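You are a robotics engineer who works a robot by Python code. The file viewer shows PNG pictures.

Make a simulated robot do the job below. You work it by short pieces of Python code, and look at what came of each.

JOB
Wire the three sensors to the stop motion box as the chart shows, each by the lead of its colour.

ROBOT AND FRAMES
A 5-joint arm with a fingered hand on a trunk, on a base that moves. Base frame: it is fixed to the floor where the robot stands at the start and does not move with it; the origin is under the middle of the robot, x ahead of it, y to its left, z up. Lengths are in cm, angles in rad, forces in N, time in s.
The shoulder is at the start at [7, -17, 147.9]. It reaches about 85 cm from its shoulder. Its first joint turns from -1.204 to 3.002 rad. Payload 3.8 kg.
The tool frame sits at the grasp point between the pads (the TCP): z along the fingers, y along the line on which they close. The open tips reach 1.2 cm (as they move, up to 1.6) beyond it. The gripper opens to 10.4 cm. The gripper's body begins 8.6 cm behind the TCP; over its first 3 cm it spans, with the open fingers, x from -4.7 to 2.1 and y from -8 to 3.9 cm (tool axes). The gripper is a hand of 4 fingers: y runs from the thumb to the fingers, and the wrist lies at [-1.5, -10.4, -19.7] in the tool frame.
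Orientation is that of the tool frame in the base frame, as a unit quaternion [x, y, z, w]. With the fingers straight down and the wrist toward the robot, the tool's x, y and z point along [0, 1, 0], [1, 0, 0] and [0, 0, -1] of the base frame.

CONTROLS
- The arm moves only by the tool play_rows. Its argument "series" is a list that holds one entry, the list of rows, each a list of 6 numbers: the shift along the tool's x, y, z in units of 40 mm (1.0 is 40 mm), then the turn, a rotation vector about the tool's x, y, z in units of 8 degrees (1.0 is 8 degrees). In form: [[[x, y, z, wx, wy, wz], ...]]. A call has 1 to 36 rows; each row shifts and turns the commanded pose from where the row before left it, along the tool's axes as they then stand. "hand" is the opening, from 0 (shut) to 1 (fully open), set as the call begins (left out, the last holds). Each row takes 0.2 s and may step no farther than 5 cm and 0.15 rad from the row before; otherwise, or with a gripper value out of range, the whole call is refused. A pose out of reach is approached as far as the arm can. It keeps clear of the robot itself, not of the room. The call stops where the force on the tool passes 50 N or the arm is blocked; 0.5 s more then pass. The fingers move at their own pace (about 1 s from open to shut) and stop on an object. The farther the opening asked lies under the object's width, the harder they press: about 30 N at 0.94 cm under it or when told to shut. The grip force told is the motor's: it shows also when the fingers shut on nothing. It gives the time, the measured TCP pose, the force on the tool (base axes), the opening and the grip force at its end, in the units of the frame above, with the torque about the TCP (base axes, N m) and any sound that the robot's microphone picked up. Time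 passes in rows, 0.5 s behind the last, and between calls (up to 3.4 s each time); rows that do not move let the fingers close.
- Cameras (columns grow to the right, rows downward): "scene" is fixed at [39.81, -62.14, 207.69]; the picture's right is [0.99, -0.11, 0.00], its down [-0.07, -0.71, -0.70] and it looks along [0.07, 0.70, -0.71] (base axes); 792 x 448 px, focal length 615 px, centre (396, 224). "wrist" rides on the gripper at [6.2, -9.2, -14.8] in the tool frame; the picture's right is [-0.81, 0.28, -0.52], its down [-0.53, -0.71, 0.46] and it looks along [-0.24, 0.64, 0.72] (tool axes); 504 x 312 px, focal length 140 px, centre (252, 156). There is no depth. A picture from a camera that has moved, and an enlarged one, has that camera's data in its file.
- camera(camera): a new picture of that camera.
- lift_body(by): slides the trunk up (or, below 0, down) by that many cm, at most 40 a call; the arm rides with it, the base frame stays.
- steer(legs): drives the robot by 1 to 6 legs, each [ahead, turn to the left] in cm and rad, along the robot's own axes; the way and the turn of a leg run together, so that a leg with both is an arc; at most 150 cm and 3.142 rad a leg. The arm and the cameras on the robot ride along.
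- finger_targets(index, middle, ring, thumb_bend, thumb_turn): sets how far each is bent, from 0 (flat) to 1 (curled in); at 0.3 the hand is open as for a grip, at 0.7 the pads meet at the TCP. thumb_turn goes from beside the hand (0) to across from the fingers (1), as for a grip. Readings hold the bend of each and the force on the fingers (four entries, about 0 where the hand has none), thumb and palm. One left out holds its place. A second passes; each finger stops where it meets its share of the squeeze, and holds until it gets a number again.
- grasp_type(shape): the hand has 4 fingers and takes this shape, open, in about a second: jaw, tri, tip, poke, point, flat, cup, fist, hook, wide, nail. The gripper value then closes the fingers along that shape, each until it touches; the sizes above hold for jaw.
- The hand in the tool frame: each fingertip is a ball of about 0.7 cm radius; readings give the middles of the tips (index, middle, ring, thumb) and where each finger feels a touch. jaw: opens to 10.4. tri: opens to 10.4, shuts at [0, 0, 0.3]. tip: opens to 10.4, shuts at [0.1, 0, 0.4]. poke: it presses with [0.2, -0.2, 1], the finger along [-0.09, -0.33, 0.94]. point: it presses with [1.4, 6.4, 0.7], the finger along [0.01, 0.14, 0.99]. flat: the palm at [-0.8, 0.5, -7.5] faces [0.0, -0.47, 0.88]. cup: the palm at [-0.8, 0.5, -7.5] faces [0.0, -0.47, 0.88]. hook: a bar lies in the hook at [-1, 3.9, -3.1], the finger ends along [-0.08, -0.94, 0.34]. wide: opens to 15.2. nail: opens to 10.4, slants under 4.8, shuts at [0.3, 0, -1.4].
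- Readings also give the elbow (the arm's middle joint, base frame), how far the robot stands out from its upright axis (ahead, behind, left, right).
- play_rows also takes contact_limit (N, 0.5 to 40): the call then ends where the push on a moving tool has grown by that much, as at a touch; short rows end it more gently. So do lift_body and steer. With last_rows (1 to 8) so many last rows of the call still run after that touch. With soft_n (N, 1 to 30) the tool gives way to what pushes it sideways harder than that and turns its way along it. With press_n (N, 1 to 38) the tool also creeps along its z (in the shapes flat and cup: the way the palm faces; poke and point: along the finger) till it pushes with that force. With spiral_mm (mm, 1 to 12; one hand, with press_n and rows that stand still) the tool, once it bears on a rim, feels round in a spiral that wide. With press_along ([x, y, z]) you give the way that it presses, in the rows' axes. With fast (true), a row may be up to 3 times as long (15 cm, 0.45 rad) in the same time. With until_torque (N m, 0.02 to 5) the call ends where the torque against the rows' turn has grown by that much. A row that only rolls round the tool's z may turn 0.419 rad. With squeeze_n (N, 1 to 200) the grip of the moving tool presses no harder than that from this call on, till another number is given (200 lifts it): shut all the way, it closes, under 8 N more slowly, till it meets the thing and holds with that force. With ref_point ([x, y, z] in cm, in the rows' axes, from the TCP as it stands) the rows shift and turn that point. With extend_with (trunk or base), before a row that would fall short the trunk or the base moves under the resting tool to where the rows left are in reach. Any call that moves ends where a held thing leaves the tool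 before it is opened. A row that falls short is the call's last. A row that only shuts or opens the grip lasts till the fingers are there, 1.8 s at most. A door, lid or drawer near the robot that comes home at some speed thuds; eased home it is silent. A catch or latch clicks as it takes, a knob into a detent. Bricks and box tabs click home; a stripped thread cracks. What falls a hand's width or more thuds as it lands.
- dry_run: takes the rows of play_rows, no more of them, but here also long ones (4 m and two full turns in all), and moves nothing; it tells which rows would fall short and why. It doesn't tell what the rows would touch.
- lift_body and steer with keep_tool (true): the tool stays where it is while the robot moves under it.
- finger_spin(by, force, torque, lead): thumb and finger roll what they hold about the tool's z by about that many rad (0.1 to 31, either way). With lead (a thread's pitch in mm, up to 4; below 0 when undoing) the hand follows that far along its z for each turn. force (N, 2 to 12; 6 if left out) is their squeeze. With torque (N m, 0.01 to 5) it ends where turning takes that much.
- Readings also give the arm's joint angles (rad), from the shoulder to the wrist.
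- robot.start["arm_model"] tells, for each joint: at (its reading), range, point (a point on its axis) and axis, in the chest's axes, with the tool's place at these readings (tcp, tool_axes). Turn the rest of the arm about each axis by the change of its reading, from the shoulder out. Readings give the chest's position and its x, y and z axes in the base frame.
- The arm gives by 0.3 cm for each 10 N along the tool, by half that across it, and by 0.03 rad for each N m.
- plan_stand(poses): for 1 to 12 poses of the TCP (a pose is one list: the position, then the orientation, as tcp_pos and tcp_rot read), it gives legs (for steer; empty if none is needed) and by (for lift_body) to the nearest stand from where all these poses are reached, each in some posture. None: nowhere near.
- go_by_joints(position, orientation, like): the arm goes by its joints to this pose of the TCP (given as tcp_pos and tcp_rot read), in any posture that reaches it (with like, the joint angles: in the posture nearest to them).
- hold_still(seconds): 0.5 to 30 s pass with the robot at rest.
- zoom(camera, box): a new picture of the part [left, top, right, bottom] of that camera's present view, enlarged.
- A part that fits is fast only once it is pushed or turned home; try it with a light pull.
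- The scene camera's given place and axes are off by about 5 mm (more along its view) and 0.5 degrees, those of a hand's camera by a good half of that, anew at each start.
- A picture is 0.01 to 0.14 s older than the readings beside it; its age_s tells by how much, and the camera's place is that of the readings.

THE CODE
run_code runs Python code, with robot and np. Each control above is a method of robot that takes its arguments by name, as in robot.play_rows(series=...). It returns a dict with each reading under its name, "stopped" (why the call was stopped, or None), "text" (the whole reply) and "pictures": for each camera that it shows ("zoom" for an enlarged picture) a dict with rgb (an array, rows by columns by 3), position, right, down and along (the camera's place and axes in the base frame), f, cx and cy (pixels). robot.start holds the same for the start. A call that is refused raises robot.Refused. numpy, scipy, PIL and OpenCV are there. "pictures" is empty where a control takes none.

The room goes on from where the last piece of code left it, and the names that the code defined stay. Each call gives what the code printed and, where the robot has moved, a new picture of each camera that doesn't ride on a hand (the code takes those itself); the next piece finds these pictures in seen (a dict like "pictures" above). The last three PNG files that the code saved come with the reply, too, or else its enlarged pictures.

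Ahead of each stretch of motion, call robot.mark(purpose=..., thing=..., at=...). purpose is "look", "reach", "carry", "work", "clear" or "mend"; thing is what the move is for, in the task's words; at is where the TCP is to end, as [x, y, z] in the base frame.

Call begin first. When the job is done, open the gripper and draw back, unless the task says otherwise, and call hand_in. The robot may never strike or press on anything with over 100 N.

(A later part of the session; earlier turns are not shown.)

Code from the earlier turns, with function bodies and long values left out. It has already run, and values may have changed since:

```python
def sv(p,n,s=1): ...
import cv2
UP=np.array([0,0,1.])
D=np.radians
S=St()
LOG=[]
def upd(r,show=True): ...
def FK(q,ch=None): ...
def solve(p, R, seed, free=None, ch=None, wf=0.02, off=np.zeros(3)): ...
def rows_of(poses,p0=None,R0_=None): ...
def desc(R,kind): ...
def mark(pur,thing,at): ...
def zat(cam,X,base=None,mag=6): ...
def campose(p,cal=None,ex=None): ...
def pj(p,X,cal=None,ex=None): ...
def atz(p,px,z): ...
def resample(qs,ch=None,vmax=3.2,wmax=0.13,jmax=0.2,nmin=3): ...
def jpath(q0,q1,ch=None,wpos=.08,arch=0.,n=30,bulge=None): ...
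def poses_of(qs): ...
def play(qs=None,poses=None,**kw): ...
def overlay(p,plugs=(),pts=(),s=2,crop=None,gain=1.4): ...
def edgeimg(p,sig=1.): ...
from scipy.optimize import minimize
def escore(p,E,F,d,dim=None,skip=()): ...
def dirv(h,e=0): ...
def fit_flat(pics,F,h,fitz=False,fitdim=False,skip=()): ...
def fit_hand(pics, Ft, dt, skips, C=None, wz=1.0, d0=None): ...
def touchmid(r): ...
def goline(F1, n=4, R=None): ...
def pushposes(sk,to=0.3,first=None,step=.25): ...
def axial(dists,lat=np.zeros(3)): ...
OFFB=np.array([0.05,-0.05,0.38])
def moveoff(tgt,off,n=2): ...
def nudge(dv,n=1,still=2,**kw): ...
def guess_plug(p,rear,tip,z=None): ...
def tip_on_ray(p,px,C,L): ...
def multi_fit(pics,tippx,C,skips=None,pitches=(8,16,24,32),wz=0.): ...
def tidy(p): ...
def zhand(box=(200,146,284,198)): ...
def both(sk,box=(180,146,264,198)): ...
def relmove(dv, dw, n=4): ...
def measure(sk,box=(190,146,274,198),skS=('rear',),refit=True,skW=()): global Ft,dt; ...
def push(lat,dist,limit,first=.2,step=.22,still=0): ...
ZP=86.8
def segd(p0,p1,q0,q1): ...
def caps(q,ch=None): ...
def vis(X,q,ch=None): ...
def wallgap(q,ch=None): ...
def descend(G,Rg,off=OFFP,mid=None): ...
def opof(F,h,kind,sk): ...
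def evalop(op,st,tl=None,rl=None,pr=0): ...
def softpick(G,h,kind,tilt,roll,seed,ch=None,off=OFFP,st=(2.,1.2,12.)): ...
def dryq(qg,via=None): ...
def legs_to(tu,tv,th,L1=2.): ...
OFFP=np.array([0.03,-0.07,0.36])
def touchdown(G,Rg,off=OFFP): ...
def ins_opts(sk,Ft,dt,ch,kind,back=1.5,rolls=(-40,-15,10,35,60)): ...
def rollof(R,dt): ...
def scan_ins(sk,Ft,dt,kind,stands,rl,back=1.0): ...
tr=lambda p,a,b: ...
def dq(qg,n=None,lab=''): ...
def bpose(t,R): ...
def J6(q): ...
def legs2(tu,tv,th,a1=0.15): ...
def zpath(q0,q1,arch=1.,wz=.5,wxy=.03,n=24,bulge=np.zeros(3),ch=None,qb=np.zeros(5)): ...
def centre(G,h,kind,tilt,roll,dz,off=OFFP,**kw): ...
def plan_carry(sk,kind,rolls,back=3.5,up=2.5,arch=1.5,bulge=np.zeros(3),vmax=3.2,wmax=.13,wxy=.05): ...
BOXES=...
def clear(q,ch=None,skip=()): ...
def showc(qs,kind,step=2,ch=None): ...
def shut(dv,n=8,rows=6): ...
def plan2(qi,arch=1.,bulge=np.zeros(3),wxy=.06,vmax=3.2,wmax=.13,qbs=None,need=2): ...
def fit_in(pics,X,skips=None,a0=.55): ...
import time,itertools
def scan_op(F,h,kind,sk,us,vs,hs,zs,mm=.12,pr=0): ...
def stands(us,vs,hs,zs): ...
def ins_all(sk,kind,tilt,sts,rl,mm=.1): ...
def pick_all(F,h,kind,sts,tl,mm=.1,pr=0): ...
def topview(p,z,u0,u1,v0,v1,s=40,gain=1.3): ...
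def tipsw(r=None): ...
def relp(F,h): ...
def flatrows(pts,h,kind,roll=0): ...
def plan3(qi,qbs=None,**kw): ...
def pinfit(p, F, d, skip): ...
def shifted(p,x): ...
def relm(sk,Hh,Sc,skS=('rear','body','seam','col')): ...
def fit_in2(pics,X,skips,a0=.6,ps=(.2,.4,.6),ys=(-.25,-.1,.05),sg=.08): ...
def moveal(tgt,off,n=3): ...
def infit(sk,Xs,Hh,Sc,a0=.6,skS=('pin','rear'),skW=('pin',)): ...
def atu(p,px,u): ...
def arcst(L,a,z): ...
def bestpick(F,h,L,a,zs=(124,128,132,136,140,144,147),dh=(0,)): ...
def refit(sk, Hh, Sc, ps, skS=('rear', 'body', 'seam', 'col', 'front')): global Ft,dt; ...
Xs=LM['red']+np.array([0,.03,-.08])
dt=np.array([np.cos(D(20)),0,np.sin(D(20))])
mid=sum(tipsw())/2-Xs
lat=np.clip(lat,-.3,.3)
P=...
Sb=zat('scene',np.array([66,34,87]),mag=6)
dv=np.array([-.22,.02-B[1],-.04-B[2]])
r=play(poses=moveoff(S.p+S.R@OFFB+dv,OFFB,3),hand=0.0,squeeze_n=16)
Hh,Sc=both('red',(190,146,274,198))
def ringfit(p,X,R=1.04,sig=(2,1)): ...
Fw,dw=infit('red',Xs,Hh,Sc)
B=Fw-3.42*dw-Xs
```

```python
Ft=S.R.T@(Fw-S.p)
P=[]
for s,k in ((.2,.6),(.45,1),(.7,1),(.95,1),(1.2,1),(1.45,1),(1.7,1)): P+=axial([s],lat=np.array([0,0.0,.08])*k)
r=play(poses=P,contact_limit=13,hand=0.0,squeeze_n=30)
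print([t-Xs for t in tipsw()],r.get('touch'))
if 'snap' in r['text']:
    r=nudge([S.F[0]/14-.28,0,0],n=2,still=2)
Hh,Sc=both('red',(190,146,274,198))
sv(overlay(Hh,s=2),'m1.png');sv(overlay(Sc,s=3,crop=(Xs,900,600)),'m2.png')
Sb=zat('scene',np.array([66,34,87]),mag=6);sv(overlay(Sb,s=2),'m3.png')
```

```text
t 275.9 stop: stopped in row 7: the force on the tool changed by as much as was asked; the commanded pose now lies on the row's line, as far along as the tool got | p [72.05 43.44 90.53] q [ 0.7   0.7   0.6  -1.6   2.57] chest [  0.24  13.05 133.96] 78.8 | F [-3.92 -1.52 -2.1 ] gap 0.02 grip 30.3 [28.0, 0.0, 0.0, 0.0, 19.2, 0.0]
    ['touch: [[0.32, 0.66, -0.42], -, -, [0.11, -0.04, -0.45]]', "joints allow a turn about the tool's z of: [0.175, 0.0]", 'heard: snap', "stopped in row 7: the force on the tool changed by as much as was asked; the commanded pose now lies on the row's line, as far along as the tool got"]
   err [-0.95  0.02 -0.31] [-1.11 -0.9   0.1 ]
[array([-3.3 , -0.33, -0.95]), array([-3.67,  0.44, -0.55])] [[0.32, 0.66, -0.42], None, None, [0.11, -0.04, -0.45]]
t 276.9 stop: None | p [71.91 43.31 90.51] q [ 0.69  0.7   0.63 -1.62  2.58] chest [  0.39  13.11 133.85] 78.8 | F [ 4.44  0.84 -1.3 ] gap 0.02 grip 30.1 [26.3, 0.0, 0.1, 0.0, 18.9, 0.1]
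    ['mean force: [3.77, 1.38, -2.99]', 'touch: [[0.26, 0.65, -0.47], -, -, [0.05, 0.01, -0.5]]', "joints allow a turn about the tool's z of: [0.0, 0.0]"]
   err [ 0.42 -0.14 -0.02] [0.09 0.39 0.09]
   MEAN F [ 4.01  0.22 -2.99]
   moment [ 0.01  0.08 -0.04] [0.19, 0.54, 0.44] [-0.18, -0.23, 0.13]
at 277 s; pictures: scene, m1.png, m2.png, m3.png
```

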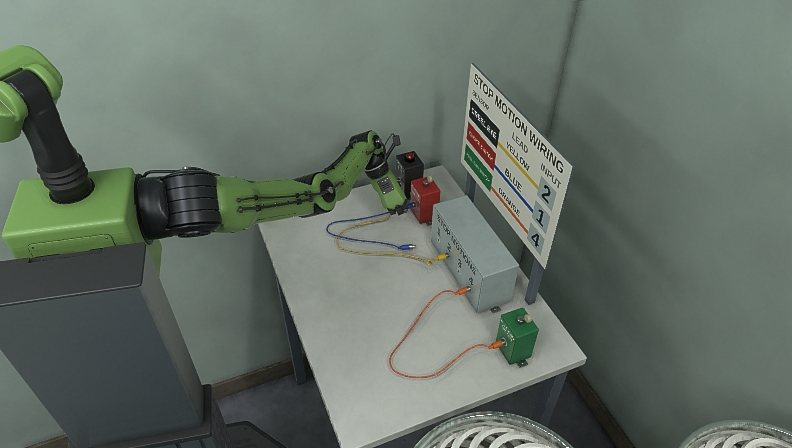

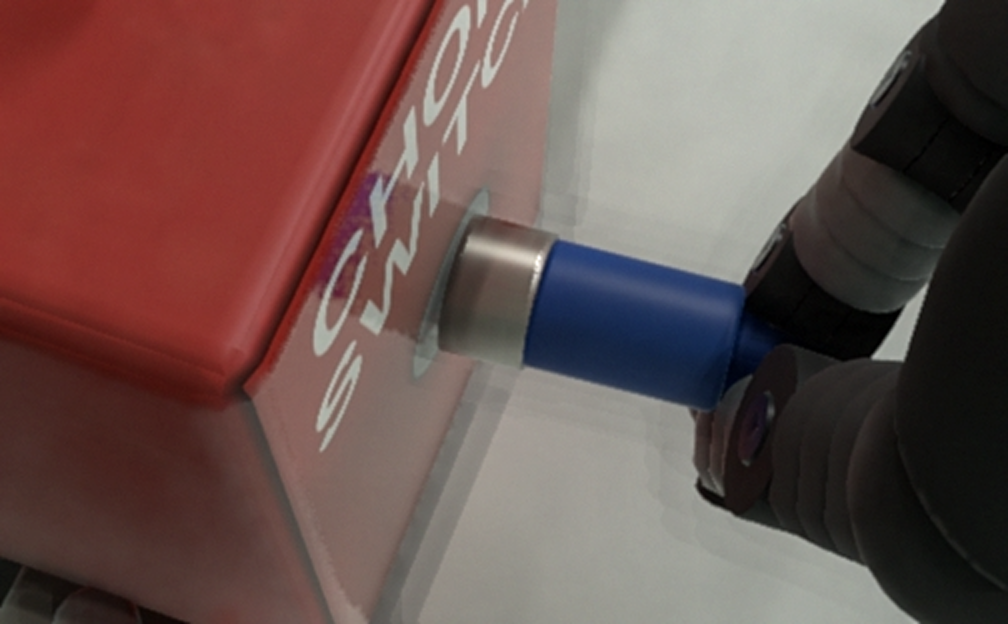

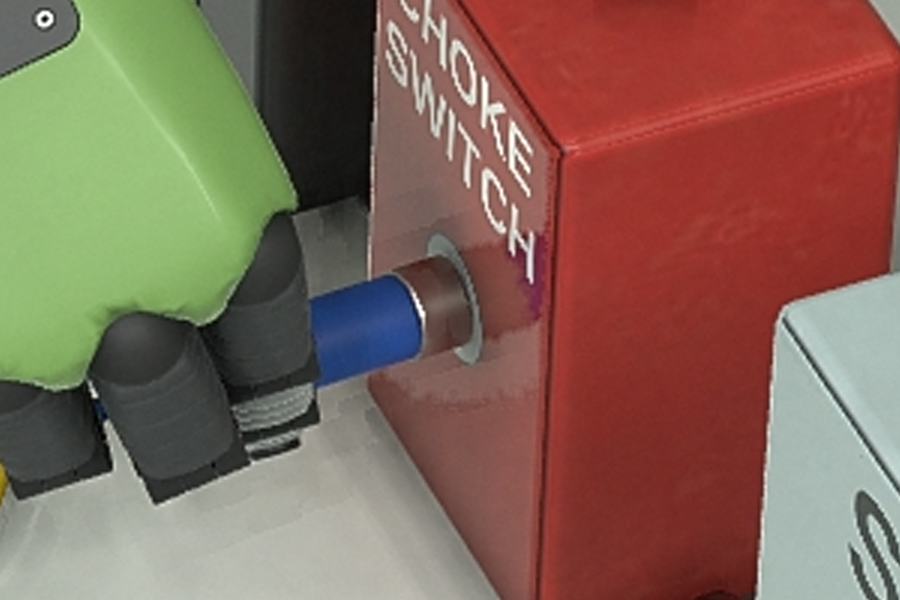

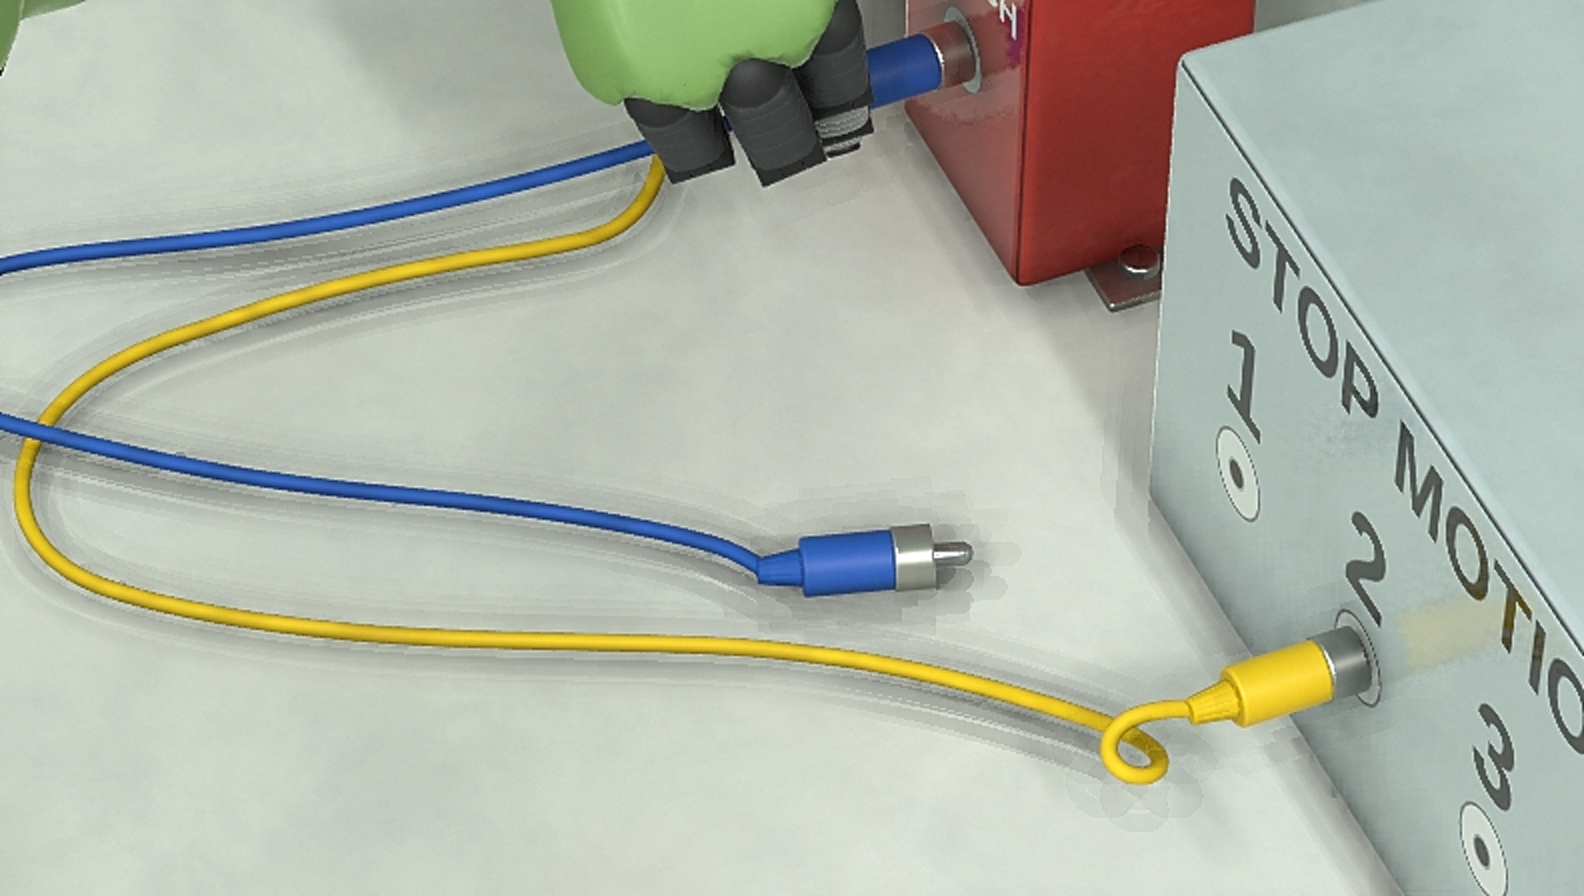

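```python
F0,h0_,L_=guess_plug(Sb,(803/2,567/2),(973/2,552/2));B2,HB2,_=fit_flat([Sb],F0,h0_);print(B2,np.degrees(HB2))
BOXES['bp']=((69,42.3,86),(75.6,44.2,92))
for dz in (-6,-4,-2,0,2,4,6):
    ch=(S.cp+[0,0,dz],S.cR)
    for dh in (0,6):
        q,e=softpick(B2-2.1*dirv(HB2),HB2+D(dh),'A',24,0,S.q,ch,st=(2,1,4));R=FK(q,ch)[1];print(dz,dh,q,[float(x) for x in desc(R,'A').values()],clear(q,ch))
    d_=np.array([np.cos(D(20)),0,np.sin(D(20))]);F_=np.array([.05,-.1,.35])+2.1*d_
    for q in ins_opts('1',F_,d_,ch,'A',back=.2,rolls=(-5,)):
        if q[0]>0: print('     ins',q,round(rollof(FK(q,ch)[1],d_)),clear(q,ch),clear(q,ch,skip=('box',)))
```

```text
[69.97 32.17 86.8 ] -15.89713726698812
-6 0 [ 0.99  0.83  0.08 -1.79  2.43] [-109.9, 2.2, -0.5] (('cam', 'feel'), -1.6)
-6 6 [ 0.99  0.83  0.08 -1.79  2.3 ] [-104.0, 1.6, -4.8] (('cam', 'feel'), -2.1)
-4 0 [ 0.95  0.8   0.08 -1.74  2.49] [-109.9, 2.0, 2.5] (('cam', 'feel'), -1.2)
-4 6 [ 0.95  0.81  0.08 -1.73  2.35] [-103.9, 1.7, -1.8] (('cam', 'feel'), -1.7)
     ins [ 0.34  0.89  0.96 -1.97  2.42] -13 (('thumb', 'box'), 1.9) (('ring', 'y2'), 2.5)
-2 0 [ 0.91  0.78  0.08 -1.68  2.54] [-109.7, 1.4, 5.4] (('cam', 'feel'), -0.8)
-2 6 [ 0.91  0.78  0.08 -1.67  2.4 ] [-103.8, 1.4, 1.2] (('cam', 'feel'), -1.3)
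     ins [ 0.34  0.86  0.91 -1.91  2.44] -12 (('thumb', 'box'), 1.9) (('ring', 'y2'), 2.5)
0 0 [ 0.41  0.7   0.83 -1.87  2.9 ] [-106.1, 0.5, 28.4] (('palm1', 'table'), 3.5)
0 6 [ 0.86  0.76  0.11 -1.62  2.47] [-103.6, 1.3, 4.5] (('cam', 'feel'), -0.5)
     ins [ 0.35  0.84  0.86 -1.85  2.47] -10 (('thumb', 'box'), 1.9) (('ring', 'y2'), 2.4)
2 0 [ 0.46  0.68  0.7  -1.78  2.87] [-106.0, 0.3, 25.9] (('palm1', 'table'), 3.7)
2 6 [ 0.35  0.69  0.86 -1.79  2.84] [-100.0, 0.3, 27.0] (('palm1', 'table'), 3.6)
     ins [ 0.36  0.82  0.79 -1.77  2.49] -9 (('thumb', 'box'), 1.9) (('ring', 'y2'), 2.4)
4 0 [ 0.52  0.67  0.54 -1.68  2.83] [-105.7, -0.3, 22.8] (('palm1', 'table'), 4.0)
4 6 [ 0.41  0.67  0.72 -1.71  2.8 ] [-99.9, 0.1, 24.4] (('palm1', 'table'), 3.9)
     ins [ 0.38  0.8   0.72 -1.7   2.5 ] -7 (('thumb', 'box'), 1.9) (('ring', 'y2'), 2.3)
6 0 [ 0.56  0.66  0.42 -1.56  2.79] [-103.9, -1.6, 20.8] (('palm1', 'table'), 4.1)
6 6 [ 0.48  0.66  0.56 -1.6   2.76] [-99.4, -0.6, 21.3] (('palm1', 'table'), 4.1)
     ins [ 0.4   0.78  0.64 -1.61  2.52] -5 (('thumb', 'box'), 1.9) (('ring', 'y2'), 2.3)
at 277 s; pictures: none, as the robot has not moved
```

```python
ch=(S.cp+[0,0,3],S.cR)
qh,e=softpick(B2-2.5*dirv(HB2)+UP*2.2,HB2,'A',24,0,np.array([.46,.68,.7,-1.78,2.87]),ch,st=(2,1,4));print(qh,e)
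mark('clear','blue plug in the choke switch',S.p+np.array([-.5,0,3.5]))
r=play(poses=[(S.p,S.R)]*2+moveoff(S.p+S.R@OFFB+np.array([-.6,0,.9]),OFFB,1),hand=0.235)
r=upd(robot.lift_body(by=3.0))
qs=plan3(qh,arch=1.6,bulge=np.array([-.5,0,0]),wxy=.15,wz=.5)
mc=min(clear(q,skip=('bp',))[1] for q in qs);print(mc,[round(FK(q)[0][2],1) for q in qs],[round(FK(q)[0][1],1) for q in qs])
if mc>2:
    mark('reach','blue lead, second plug',B2-2.1*dirv(HB2)+UP*.5)
    r=play(qs)
Hh=zhand((196,152,280,204));Sb=zat('scene',B2,mag=6)
sv(overlay(Hh,[(B2,dirv(HB2))],s=2,gain=1.7),'m1.png');sv(overlay(Sb,[(B2,dirv(HB2))],s=2),'m2.png')
```

```text
[ 0.41  0.69  0.81 -1.85  2.9 ] [-0.16  0.41  3.8 ]
t 279.1 stop: None | p [70.96 43.51 91.57] q [ 0.66  0.7   0.72 -1.7   2.58] chest [  0.31  13.06 133.86] 78.8 | F [0.62 0.65 0.7 ] gap 2.6 grip 0.0 [0.2, 0.1, 0.0, 0.0, 0.0, 0.1]
    ["joints allow a turn about the tool's z of: [0.0, 0.0]"]
   err [-0.35  0.2   0.16] [ 0.12 -0.07 -0.1 ]
t 280.3 stop: None | p [71.02 43.5  94.58] q [ 0.66  0.7   0.72 -1.7   2.58] chest [  0.39  13.11 136.74] 78.8 | F [-0.87 -0.46 -0.5 ] gap 2.6 grip 0.0 [0.1, 0.0, 0.1, 0.0, 0.1, 0.1]
[0, 0, 0, 0, 0] 7 ok
4.3 [np.float64(94.5), np.float64(94.4), np.float64(93.7), np.float64(92.6), np.float64(91.1), np.float64(89.8), np.float64(89.2)] [np.float64(42.9), np.float64(41.2), np.float64(38.9), np.float64(36.8), np.float64(34.8), np.float64(33.4), np.float64(32.8)]
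t 283.3 stop: None | p [67.23 32.78 89.29] q [ 0.41  0.69  0.82 -1.86  2.89] chest [  0.33  13.09 136.75] 78.8 | F [ 0.23 -0.28 -0.5 ] gap 2.6 grip 0.1 [0.1, 0.0, 0.0, 0.1, 0.0, 0.1]
    ["joints allow a turn about the tool's z of: [0.0, 0.0]"]
   err [-0.17 -0.07  0.05] [-0.06 -0.28 -0.5 ]
at 284 s; pictures: scene, m1.png, m2.png
```

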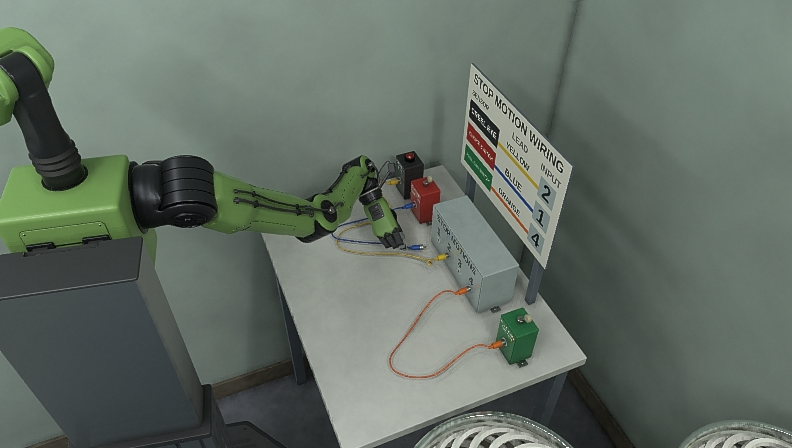

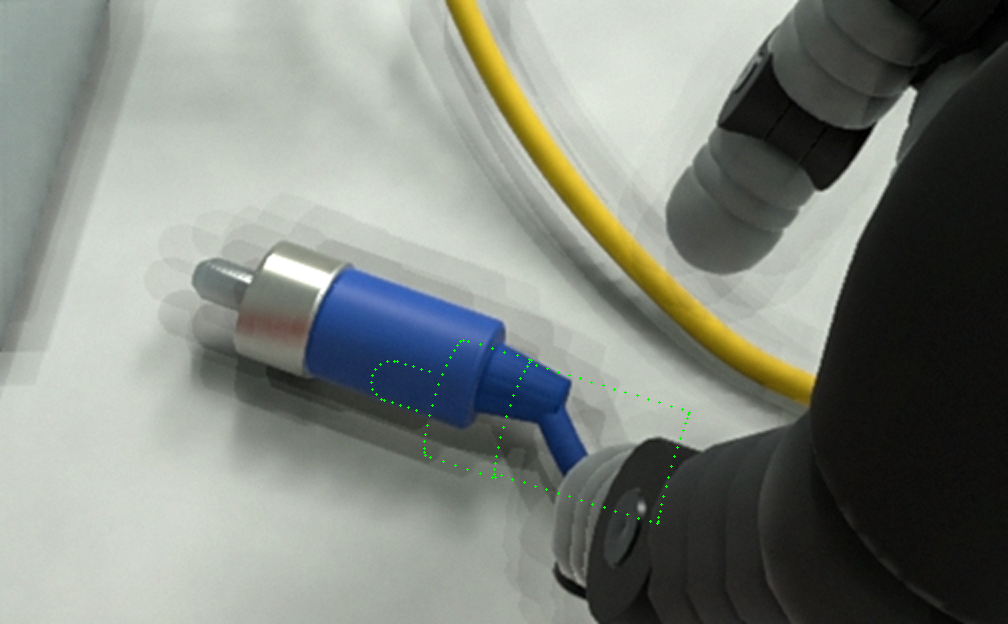

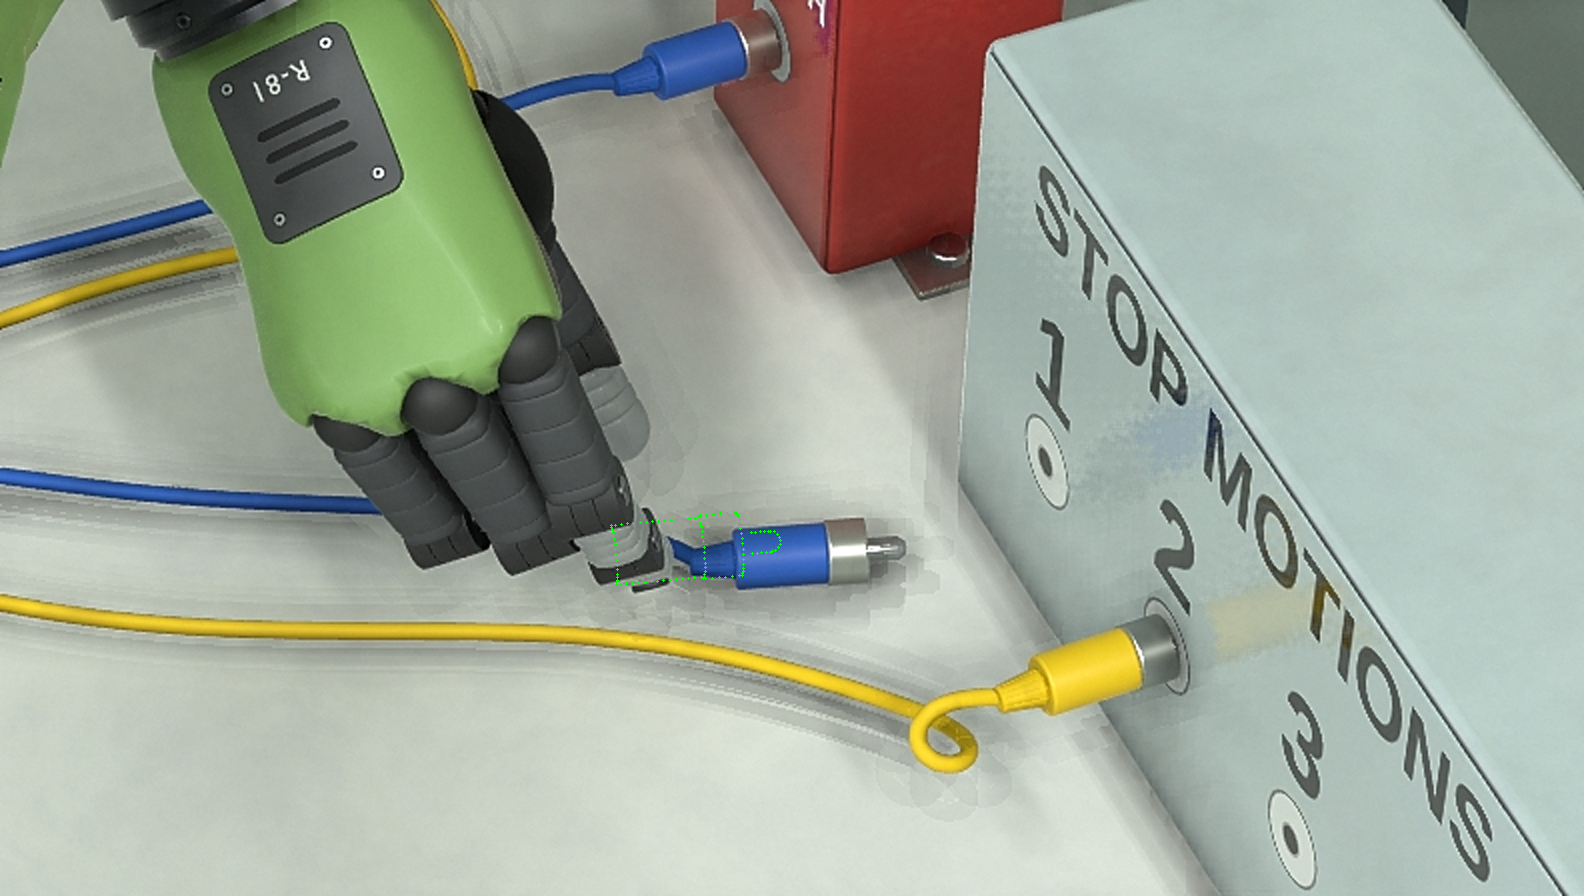

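```python
def locate(p,Fprev,hprev,extra=()):
    im=p['rgb'].astype('f4');m=((im[...,2]>1.6*im[...,0]+4)&(im[...,2]>1.3*im[...,1])&(im[...,2]>22)).astype('u1')
    c=pj(p,Fprev);sc=np.linalg.norm(pj(p,Fprev+np.array([1.,0,0]))-c);k=int(sc*.75)|1
    m=cv2.morphologyEx(m,cv2.MORPH_OPEN,cv2.getStructuringElement(cv2.MORPH_ELLIPSE,(k,k)))
    n,lab,stt,cen=cv2.connectedComponentsWithStats(m)
    if n<2: return None
    Xc=[atz(p,cen[i]+.5,ZP) for i in range(1,n)];i=int(np.argmin([np.linalg.norm(x-Fprev) for x in Xc]));best=None;E=edgeimg(p,1)
    for dh in (-.12,.12):
        F,h,_=fit_flat([p,*extra],Xc[i]+1.92*dirv(hprev+dh),hprev+dh);s=escore(p,E,F,dirv(h),None,())
        if best is None or s>best[0]: best=(s,F,h)
    return best
t0=time.time();b=locate(Hh,B2,HB2);print(b,np.degrees(b[2]),time.time()-t0)
B2,HB2=b[1],b[2]
sv(overlay(Hh,[(B2,dirv(HB2))],s=2,gain=1.7),'m1.png');sv(overlay(Sb,[(B2,dirv(HB2))],s=3,crop=(B2,800,500)),'m2.png')
for adv in (0,1,1.9):
    for hh in (HB2,HB2+D(5)):
        q,e=softpick(B2+(adv-2.1)*dirv(HB2),hh,'A',25,0,S.q,None,st=(2,1,4));print(adv,q,[float(x) for x in desc(FK(q)[1],'A').values()],clear(q),clear(q,skip=('box',)))
```

```text
(np.float64(358.77876805793903), array([72.33, 30.91, 86.8 ]), np.float64(-0.3104353996821813)) -17.786638213245848 2.203608512878418
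0 [ 0.57  0.71  0.45 -1.61  2.78] [-106.0, -1.3, 22.8] (('cam', 'feel'), 2.6) (('cam', 'feel'), 2.6)
0 [ 0.5   0.71  0.56 -1.64  2.76] [-102.4, -0.4, 23.7] (('cam', 'feel'), 3.2) (('cam', 'feel'), 3.2)
1 [ 0.58  0.73  0.43 -1.57  2.76] [-104.6, -2.0, 23.0] (('cam', 'feel'), 2.2) (('cam', 'feel'), 2.2)
1 [ 0.53  0.73  0.5  -1.59  2.73] [-101.5, -0.9, 23.0] (('cam', 'feel'), 2.4) (('cam', 'feel'), 2.4)
1.9 [ 0.57  0.74  0.42 -1.53  2.74] [-103.3, -2.7, 23.4] (('cam', 'feel'), 1.9) (('cam', 'feel'), 1.9)
1.9 [ 0.54  0.74  0.47 -1.55  2.71] [-100.5, -1.6, 23.0] (('cam', 'feel'), 2.0) (('cam', 'feel'), 2.0)
at 284 s; pictures: m1.png, m2.png
```

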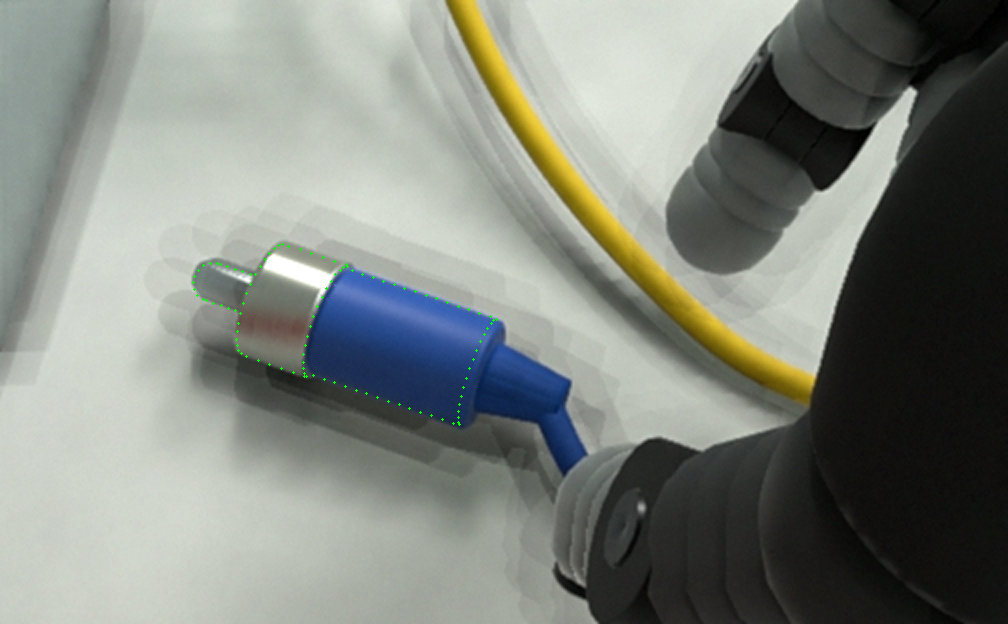

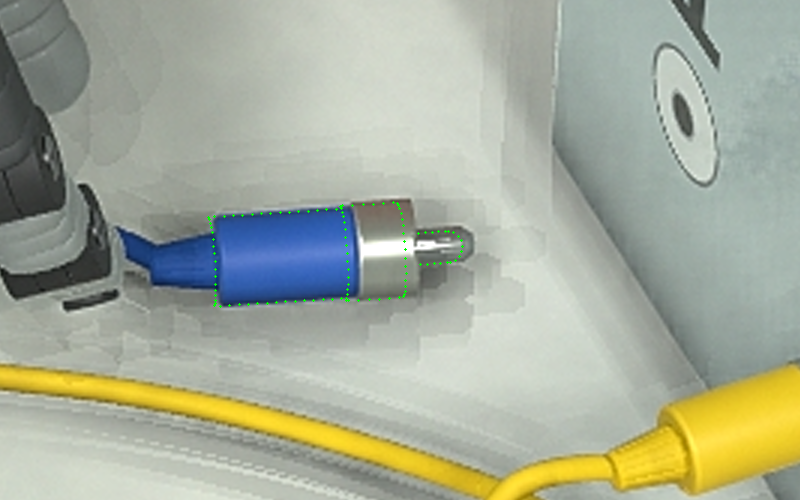

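```python
def quick(p,Fprev,h):
    im=p['rgb'].astype('f4');m=((im[...,2]>1.6*im[...,0]+4)&(im[...,2]>1.3*im[...,1])&(im[...,2]>18)).astype('u1')
    sc=np.linalg.norm(pj(p,Fprev+np.array([1.,0,0]))-pj(p,Fprev));k=int(sc*.6)|1
    m2=cv2.morphologyEx(m,cv2.MORPH_OPEN,cv2.getStructuringElement(cv2.MORPH_ELLIPSE,(k,k)))
    m=m&cv2.dilate(m2,np.ones((k//2,k//2),'u1'))
    ys,xs=np.nonzero(m);o,Rc=campose(p);dr=np.stack([(xs+.5-p['cx'])/p['f'],(ys+.5-p['cy'])/p['f'],np.ones(len(xs))],1)@Rc.T
    X=o+dr*((ZP-o[2])/dr[:,2])[:,None];X=X[np.linalg.norm(X-Fprev,axis=1)<6];d=dirv(h);n=np.array([d[1],-d[0],0])
    a=X@d;fr=np.percentile(a,99);sel=(a>fr-.6)&(a<fr-.25);l=X[sel]@n;lo,hi=np.percentile(l,[1,99])
    return (fr+.88)*d+(lo+hi)/2*n+UP*ZP,hi-lo
Fq,wd=quick(Hh,B2,HB2);cal=B2-Fq;print('cal',cal,wd)
Hh=zhand((190,150,280,206));Fq,wd=quick(Hh,B2,HB2);Fn=Fq+cal;print('now',Fn,wd,Fn-B2)
d=dirv(HB2);nl=np.array([d[1],-d[0],0]);hh=HB2+D(3.5)
if np.linalg.norm(Fn-B2)<2.5 and 1.2<wd<1.9:
    B2=Fn;G=B2-2.1*d;p0=S.p+S.R@OFFP;q=S.q;qs=[]
    for X in (p0+(G+UP*1.7-p0)*.4,p0+(G+UP*1.7-p0)*.8,G-d*.15+UP*1.0,G+UP*.55):
        q,e=softpick(X,hh,'A',25,0,q,None,st=(2,1,4));qs.append(q)
    r=play(poses=[FK(q)[:2] for q in qs]);relp(B2,HB2)
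    Hh=zhand((196,146,280,198));Fq,wd=quick(Hh,B2,HB2);Fn=Fq+cal;print('now',Fn,wd,Fn-B2)
    if np.linalg.norm(Fn-B2)<.8 and 1.15<wd<1.9:
        B2=Fn;G=B2-2.1*d;q=S.q;qs=[]
        for z in (.3,.05,-.25):
            q,e=softpick(G+UP*z,hh,'A',25,0,q,None,st=(2,1,4));qs.append(q)
        r=play(poses=[FK(q)[:2] for q in qs],contact_limit=3);print(r.get('touch'))
Hh=zhand((196,146,280,198));Sb=zat('scene',B2,mag=6)
B2,HB2,_=fit_flat([Hh],quick(Hh,B2,HB2)[0]+cal,HB2);print(B2,np.degrees(HB2));relp(B2,HB2);print(desc(S.R,'A'))
sv(overlay(Hh,[(B2,dirv(HB2))],s=2,gain=1.7),'m1.png');sv(overlay(Sb,[(B2,dirv(HB2))],s=3,crop=(B2,900,600)),'m2.png')
```

```text
cal [-0.14  0.07  0.  ] 1.5073249318878439
now [72.4  30.94 86.8 ] 1.5027788236146975 [0.06 0.03 0.  ]
t 285.4 stop: None | p [70.34 31.57 87.74] q [ 0.52  0.72  0.55 -1.66  2.79] chest [  0.33  13.09 136.75] 78.8 | F [ 0.12 -0.98 -0.2 ] gap 2.6 grip 0.1 [0.0, 0.0, 0.0, 0.1, 0.1, 0.0]
    ["joints allow a turn about the tool's z of: [0.175, 0.0]"]
   err [0.1  0.02 0.06] [0.04 0.43 0.48]
index s 1.82 lat 1.96 z 87.4
thumb s 2.1 lat -2.09 z 87.47
now [72.31 31.02 86.8 ] 1.5035913723145455 [-0.09  0.08  0.  ]
t 286.6 stop: stopped in row 3: the force on the tool changed by as much as was asked; the commanded pose now lies on the row's line, as far along as the tool got | p [70.31 31.78 87.31] q [ 0.53  0.71  0.53 -1.64  2.76] chest [  0.36  13.1  136.74] 78.8 | F [0.54 0.05 0.5 ] gap 2.14 grip 6.7 [1.4, 0.0, 0.1, 0.0, 1.3, 0.0]
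    ['touch: [[0.13, 0.69, 0.41], -, -, [-0.14, -0.58, 0.43]]', "joints allow a turn about the tool's z of: [0.175, 0.0]", "stopped in row 3: the force on the tool changed by as much as was asked; the commanded pose now lies on the row's line, as far along as the tool got"]
   err [0.16 0.15 0.43] [-0.24  0.17 -0.15]
[[0.13, 0.69, 0.41], None, None, [-0.14, -0.58, 0.43]]
[72.71 30.85 86.8 ] -16.689856408041248
index s 2.25 lat 1.13 z 87.09
thumb s 2.6 lat -1.54 z 87.16
{'yhead': np.float64(-103.3), 'yroll': np.float64(-0.5), 'tilt': np.float64(23.0)}
at 287 s; pictures: scene, m1.png, m2.png
```

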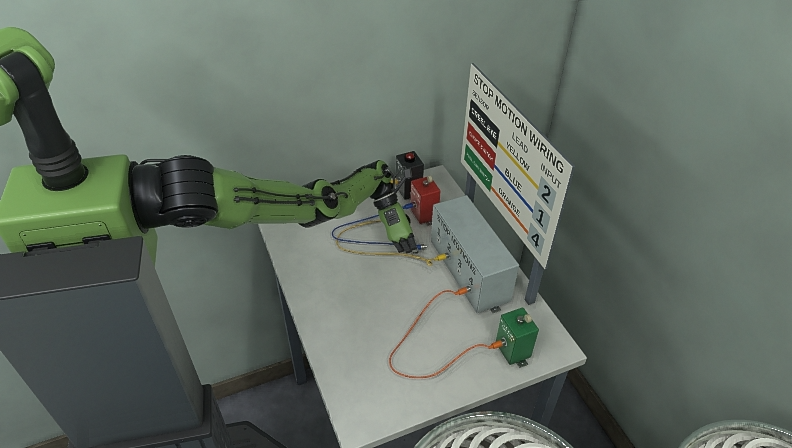

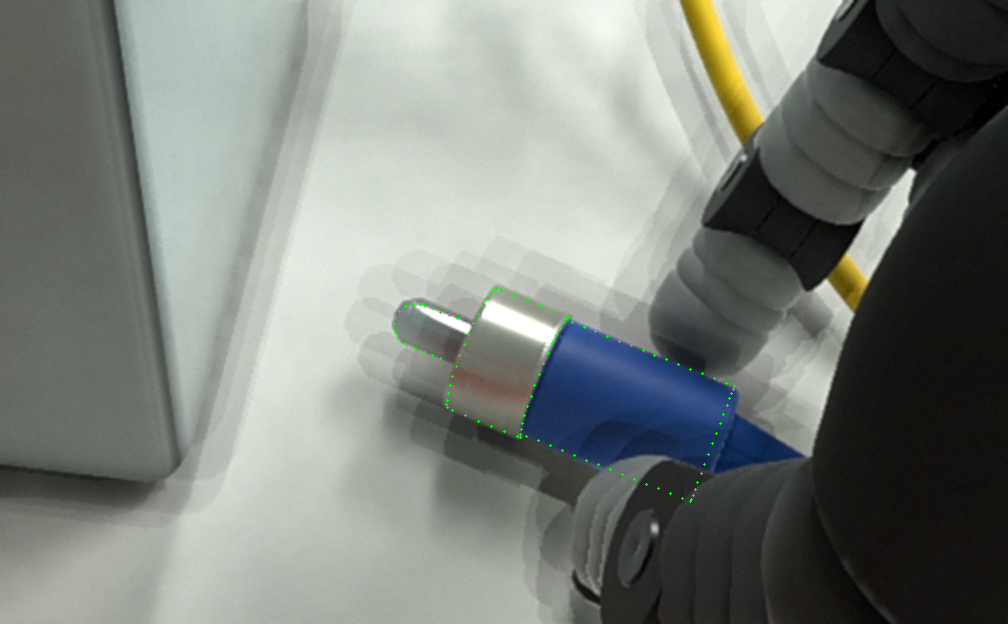

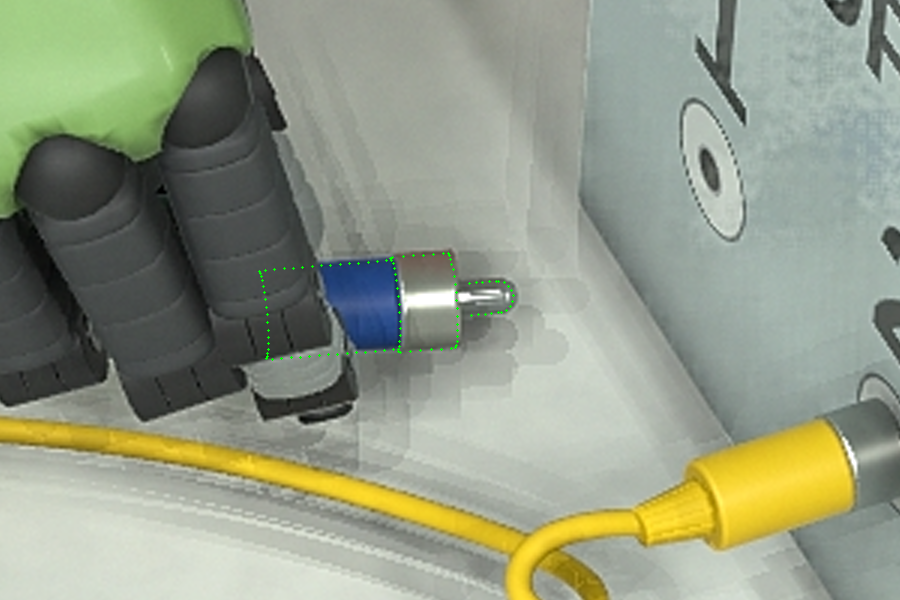

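```python
print(S.r['text'])
for l in LOG[-3:]: print(l['clock'],l['bend'],l['fingertips'],l['finger_gap'])
```

```text
clock: 286.6
tcp_pos: [57.95, 50.95, 87.31]
tcp_rot: [0.979, 0.031, 0.199, -0.011]
wrist_force: [0.5, 0.2, 0.5]
moment: [0.0, 0.01, 0.01]
finger_gap: 2.14
grasp_force: 6.7
shape: tip
bend: [0.67, 0.95, 0.97, 0.63, 1.0]
finger forces: [1.4, 0.0, 0.1, 0.0, 1.3, 0.0]
fingertips: [[0.14, 1.35, 0.28], [-0.96, -0.4, -4.99], [-2.47, -0.68, -5.86], [-0.02, -1.34, 0.17]]
touch: [[0.13, 0.69, 0.41], -, -, [-0.14, -0.58, 0.43]]
joint angles: [0.527, 0.712, 0.0, 0.525, 0.0, -1.635, 2.761]
elbow: [33.16, 39.04, 116.22]
joints allow a turn about the tool's z of: [0.175, 0.0]
trunk travel left (down, up): [-82.0, 12.0]
robot x, y, heading: [-3.62, 12.66, 1.673]
stands out: [48.5, 27.2, 30.9, 66.4]
chest position: [-3.49, 12.63, 136.74]
chest axes: [[-0.1008, 0.9949, -0.0002], [-0.9949, -0.1008, 0.0004], [0.0004, 0.0002, 1.0]]
stopped in row 3: the force on the tool changed by as much as was asked; the commanded pose now lies on the row's line, as far along as the tool got
283.3 [0.6, 0.93, 0.95, 0.6, 1.0] [[0.06, 1.95, 0.38], [-0.86, -0.43, -4.68], [-2.46, -0.7, -5.58], [0.04, -2.11, 0.34]] 2.6
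285.4 [0.6, 0.93, 0.95, 0.6, 1.0] [[0.06, 1.95, 0.38], [-0.86, -0.43, -4.68], [-2.46, -0.7, -5.58], [0.04, -2.11, 0.34]] 2.6
286.6 [0.67, 0.95, 0.97, 0.63, 1.0] [[0.14, 1.35, 0.28], [-0.96, -0.4, -4.99], [-2.47, -0.68, -5.86], [-0.02, -1.34, 0.17]] 2.14
at 287 s; pictures: none, as the robot has not moved
```

```python
d=dirv(HB2);nl=np.array([d[1],-d[0],0])
q,e=softpick(B2-2.05*d+UP*.13,HB2+D(3),'A',24,-.5,S.q,None,st=(2,1,4));print(q,FK(q)[0],desc(FK(q)[1],'A'))
r=play(poses=[(S.p,S.R),FK(q)[:2],FK(q)[:2]],hand=0.21);print(r['bend'],r['fingertips'][0],r['fingertips'][3],r.get('touch'))
Hh=zhand((196,146,280,198));Fq,wd=quick(Hh,B2,HB2);B2=Fq+cal;relp(B2,HB2)
ti,th=tipsw();s_mid=(B2-(ti+th)/2)@d;print(s_mid,wd)
if 1.6<s_mid<2.6 and ti[2]<87.05:
    r=shut(d*np.clip(s_mid-2.05,-.2,.4)+UP*np.clip(86.88-ti[2],-.12,.02),9,5)
Hh=zhand((196,146,280,198));Sb=zat('scene',B2,mag=6)
B2,HB2,_=fit_flat([Hh],quick(Hh,B2,HB2)[0]+cal,HB2);print(B2,np.degrees(HB2));relp(B2,HB2);print(desc(S.R,'A'))
Ft=S.R.T@(B2-S.p);dt=S.R.T@dirv(HB2);print(Ft,dt)
sv(overlay(Hh,[(B2,dirv(HB2))],s=2,gain=1.7),'m1.png');sv(overlay(Sb,[(B2,dirv(HB2))],s=3,crop=(B2,900,600)),'m2.png')
qi=[q for q in ins_opts('1',Ft,dt,(S.cp,S.cR),'A',back=3.0,rolls=(-8,)) if q[0]>0];print(qi,[rollof(FK(q)[1],dt) for q in qi],[clear(q) for q in qi])
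```

```text
[ 0.53  0.72  0.51 -1.62  2.76] [70.6  31.41 87.26] {'yhead': np.float64(-103.3), 'yroll': np.float64(-0.8), 'tilt': np.float64(23.2)}
t 287.6 stop: None | p [70.52 31.34 87.17] q [ 0.53  0.72  0.51 -1.62  2.76] chest [  0.33  13.09 136.75] 78.8 | F [-0.41  0.02 -0.3 ] gap 2.09 grip 0.0 [0.3, 0.0, 0.0, 0.0, 0.6, 0.0]
    ['touch: [[0.14, 0.7, 0.38], -, -, [-0.08, -0.6, 0.34]]', "joints allow a turn about the tool's z of: [0.0, 0.0]"]
   err [-0.07 -0.07 -0.09] [-0.22 -0.23 -0.16]
[0.66, 0.95, 0.97, 0.63, 1.0] [0.13, 1.47, 0.34] [0.08, -1.4, 0.22] [[0.14, 0.7, 0.38], None, None, [-0.08, -0.6, 0.34]]
index s 2.01 lat 1.46 z 86.89
thumb s 2.27 lat -1.39 z 87.01
2.139168032242314 1.5177310621688562
t 289.0 stop: None | p [70.72 31.33 87.22] q [ 0.59  0.73  0.42 -1.58  2.71] chest [  0.39  13.12 136.77] 78.8 | F [0.69 0.21 2.7 ] gap 0.94 grip 9.2 [7.7, 0.0, 0.1, 0.0, 10.0, 0.0]
    ['mean force: [-0.45, -0.7, 2.66]', 'touch: [[0.07, 0.37, 0.41], -, -, [-0.2, -1.08, 0.6]]', "joints allow a turn about the tool's z of: [0.0, -0.175]"]
   err [0.11 0.02 0.06] [0.25 0.27 0.02]
[0.09, 0.76, 0.4] [-0.03, -1.47, 0.26] [[0.07, 0.37, 0.41], None, None, [-0.2, -1.08, 0.6]]
[73.13 31.15 86.8 ] -12.193025436506215
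index s 2.18 lat 1.09 z 86.87
thumb s 2.3 lat -1.14 z 86.98
{'yhead': np.float64(-103.3), 'yroll': np.float64(-0.7), 'tilt': np.float64(20.9)}
[ 2.08 -0.37  1.25] [ 0.93 -0.02  0.36]
[array([ 0.27,  0.79,  0.93, -1.88,  2.56])] [np.float64(-11.095809065513864)] [(('ring', 'y2'), 3.2)]
at 289 s; pictures: scene, m1.png, m2.png
```

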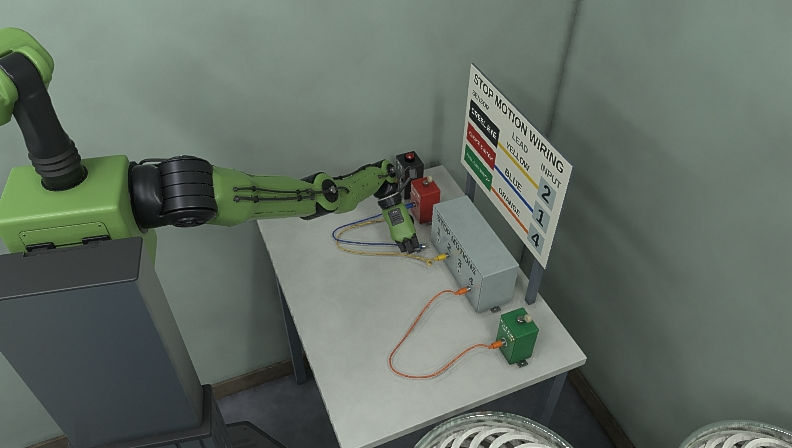

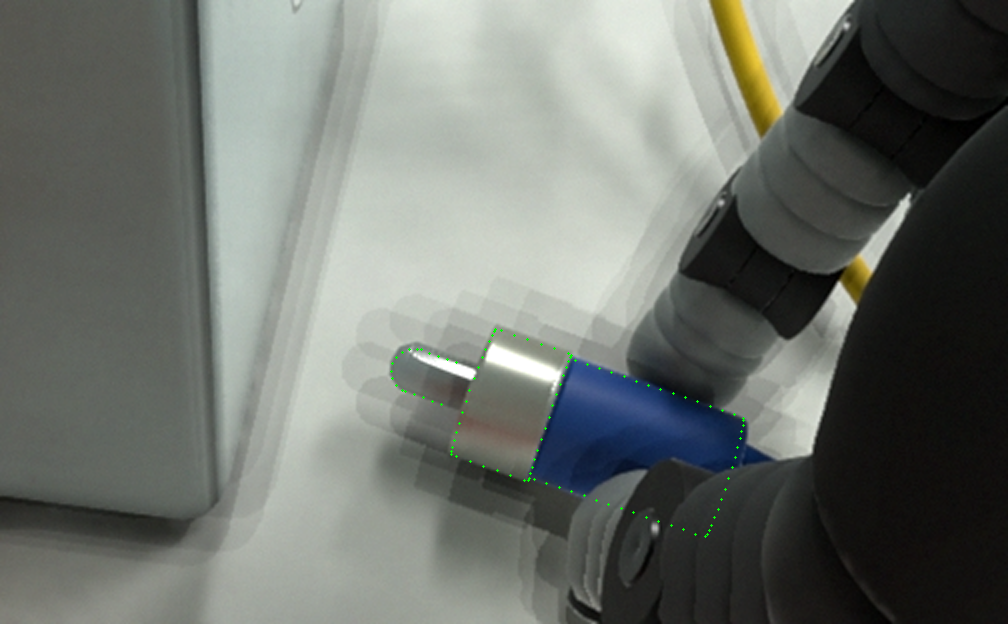

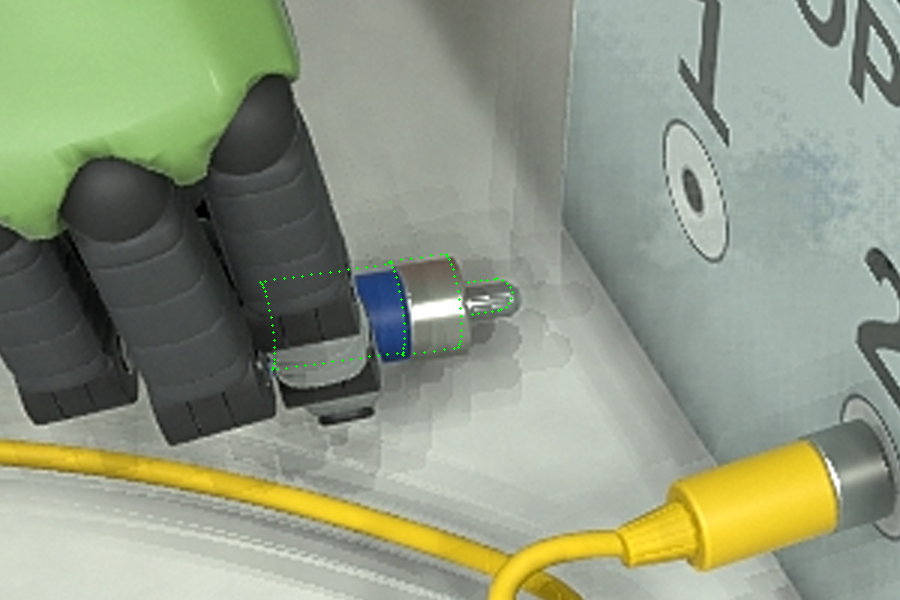

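```python
qi=[q for q in ins_opts('1',Ft,dt,(S.cp,S.cR),'A',back=2.6,rolls=(-8,)) if q[0]>0][0]
qu,e=solve(S.p+np.array([-.2,0,1.6]),S.R,S.q,free=dt)
qs=resample(jpath(S.q,qu,n=3)+zpath(qu,qi,arch=0,wxy=.3,wz=.5)[1:],vmax=1.6,wmax=.1)
t=robot.dry_run(series=[rows_of(poses_of(qs))])['text'].split('\n')[0];print(t,len(qs),min(clear(q)[1] for q in qs),max((FK(q)[0]+FK(q)[1]@(Ft+.95*dt))[0] for q in qs))
if t.startswith('every'):
    mark('carry','blue lead to input 1',FK(qi)[0])
    r=play(qs);print(r['fingertips'][0],r['fingertips'][3],r.get('touch'))
    Hh,Sc=both('1',(190,146,274,198))
    Ft,dt=fit_hand([Hh,Sc],Ft,dt,[(),('rear','body')],None,wz=.5);print(Ft,dt)
    rel,dw=refit('1',Hh,Sc,(1,0),skS=('rear','body'))
```

```text
every row is in reach 6 2.2 74.07909055149858
t 290.5 stop: None | p [70.4  28.   91.32] q [ 0.29  0.79  0.9  -1.86  2.56] chest [  0.43  13.07 136.78] 78.8 | F [-1.09  0.54 -0.6 ] gap 0.76 grip 3.9 [3.9, 0.1, 0.0, 0.1, 4.0, 0.1]
    ['touch: [[0.07, 0.38, 0.5], -, -, [0.03, -0.86, 0.42]]', "joints allow a turn about the tool's z of: [0.0, 0.0]"]
   err [-0.14 -0.   -0.18] [ 0.06 -0.04  0.3 ]
[0.14, 0.88, 0.39] [-0.03, -1.47, 0.26] [[0.07, 0.38, 0.5], None, None, [0.03, -0.86, 0.42]]
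[ 2.06 -0.2   1.31] [0.94 0.01 0.33]
ps [ 0.49 -0.02] socket-map [-0.   -0.07  0.03] [0.02, 0.02] tip-model [ 0.01 -0.01 -0.01] [0.01, 0.01] tip-socket [-2.04 -0.13 -0.24]
Ft [ 2.05 -0.19  1.32] [0.95 0.01 0.33] rel [-2.74 -0.11 -0.27] dir [ 1.   -0.02  0.04] C off [-0.01 -0.16  0.03]
at 291 s; pictures: scene, m.png, s.png
```

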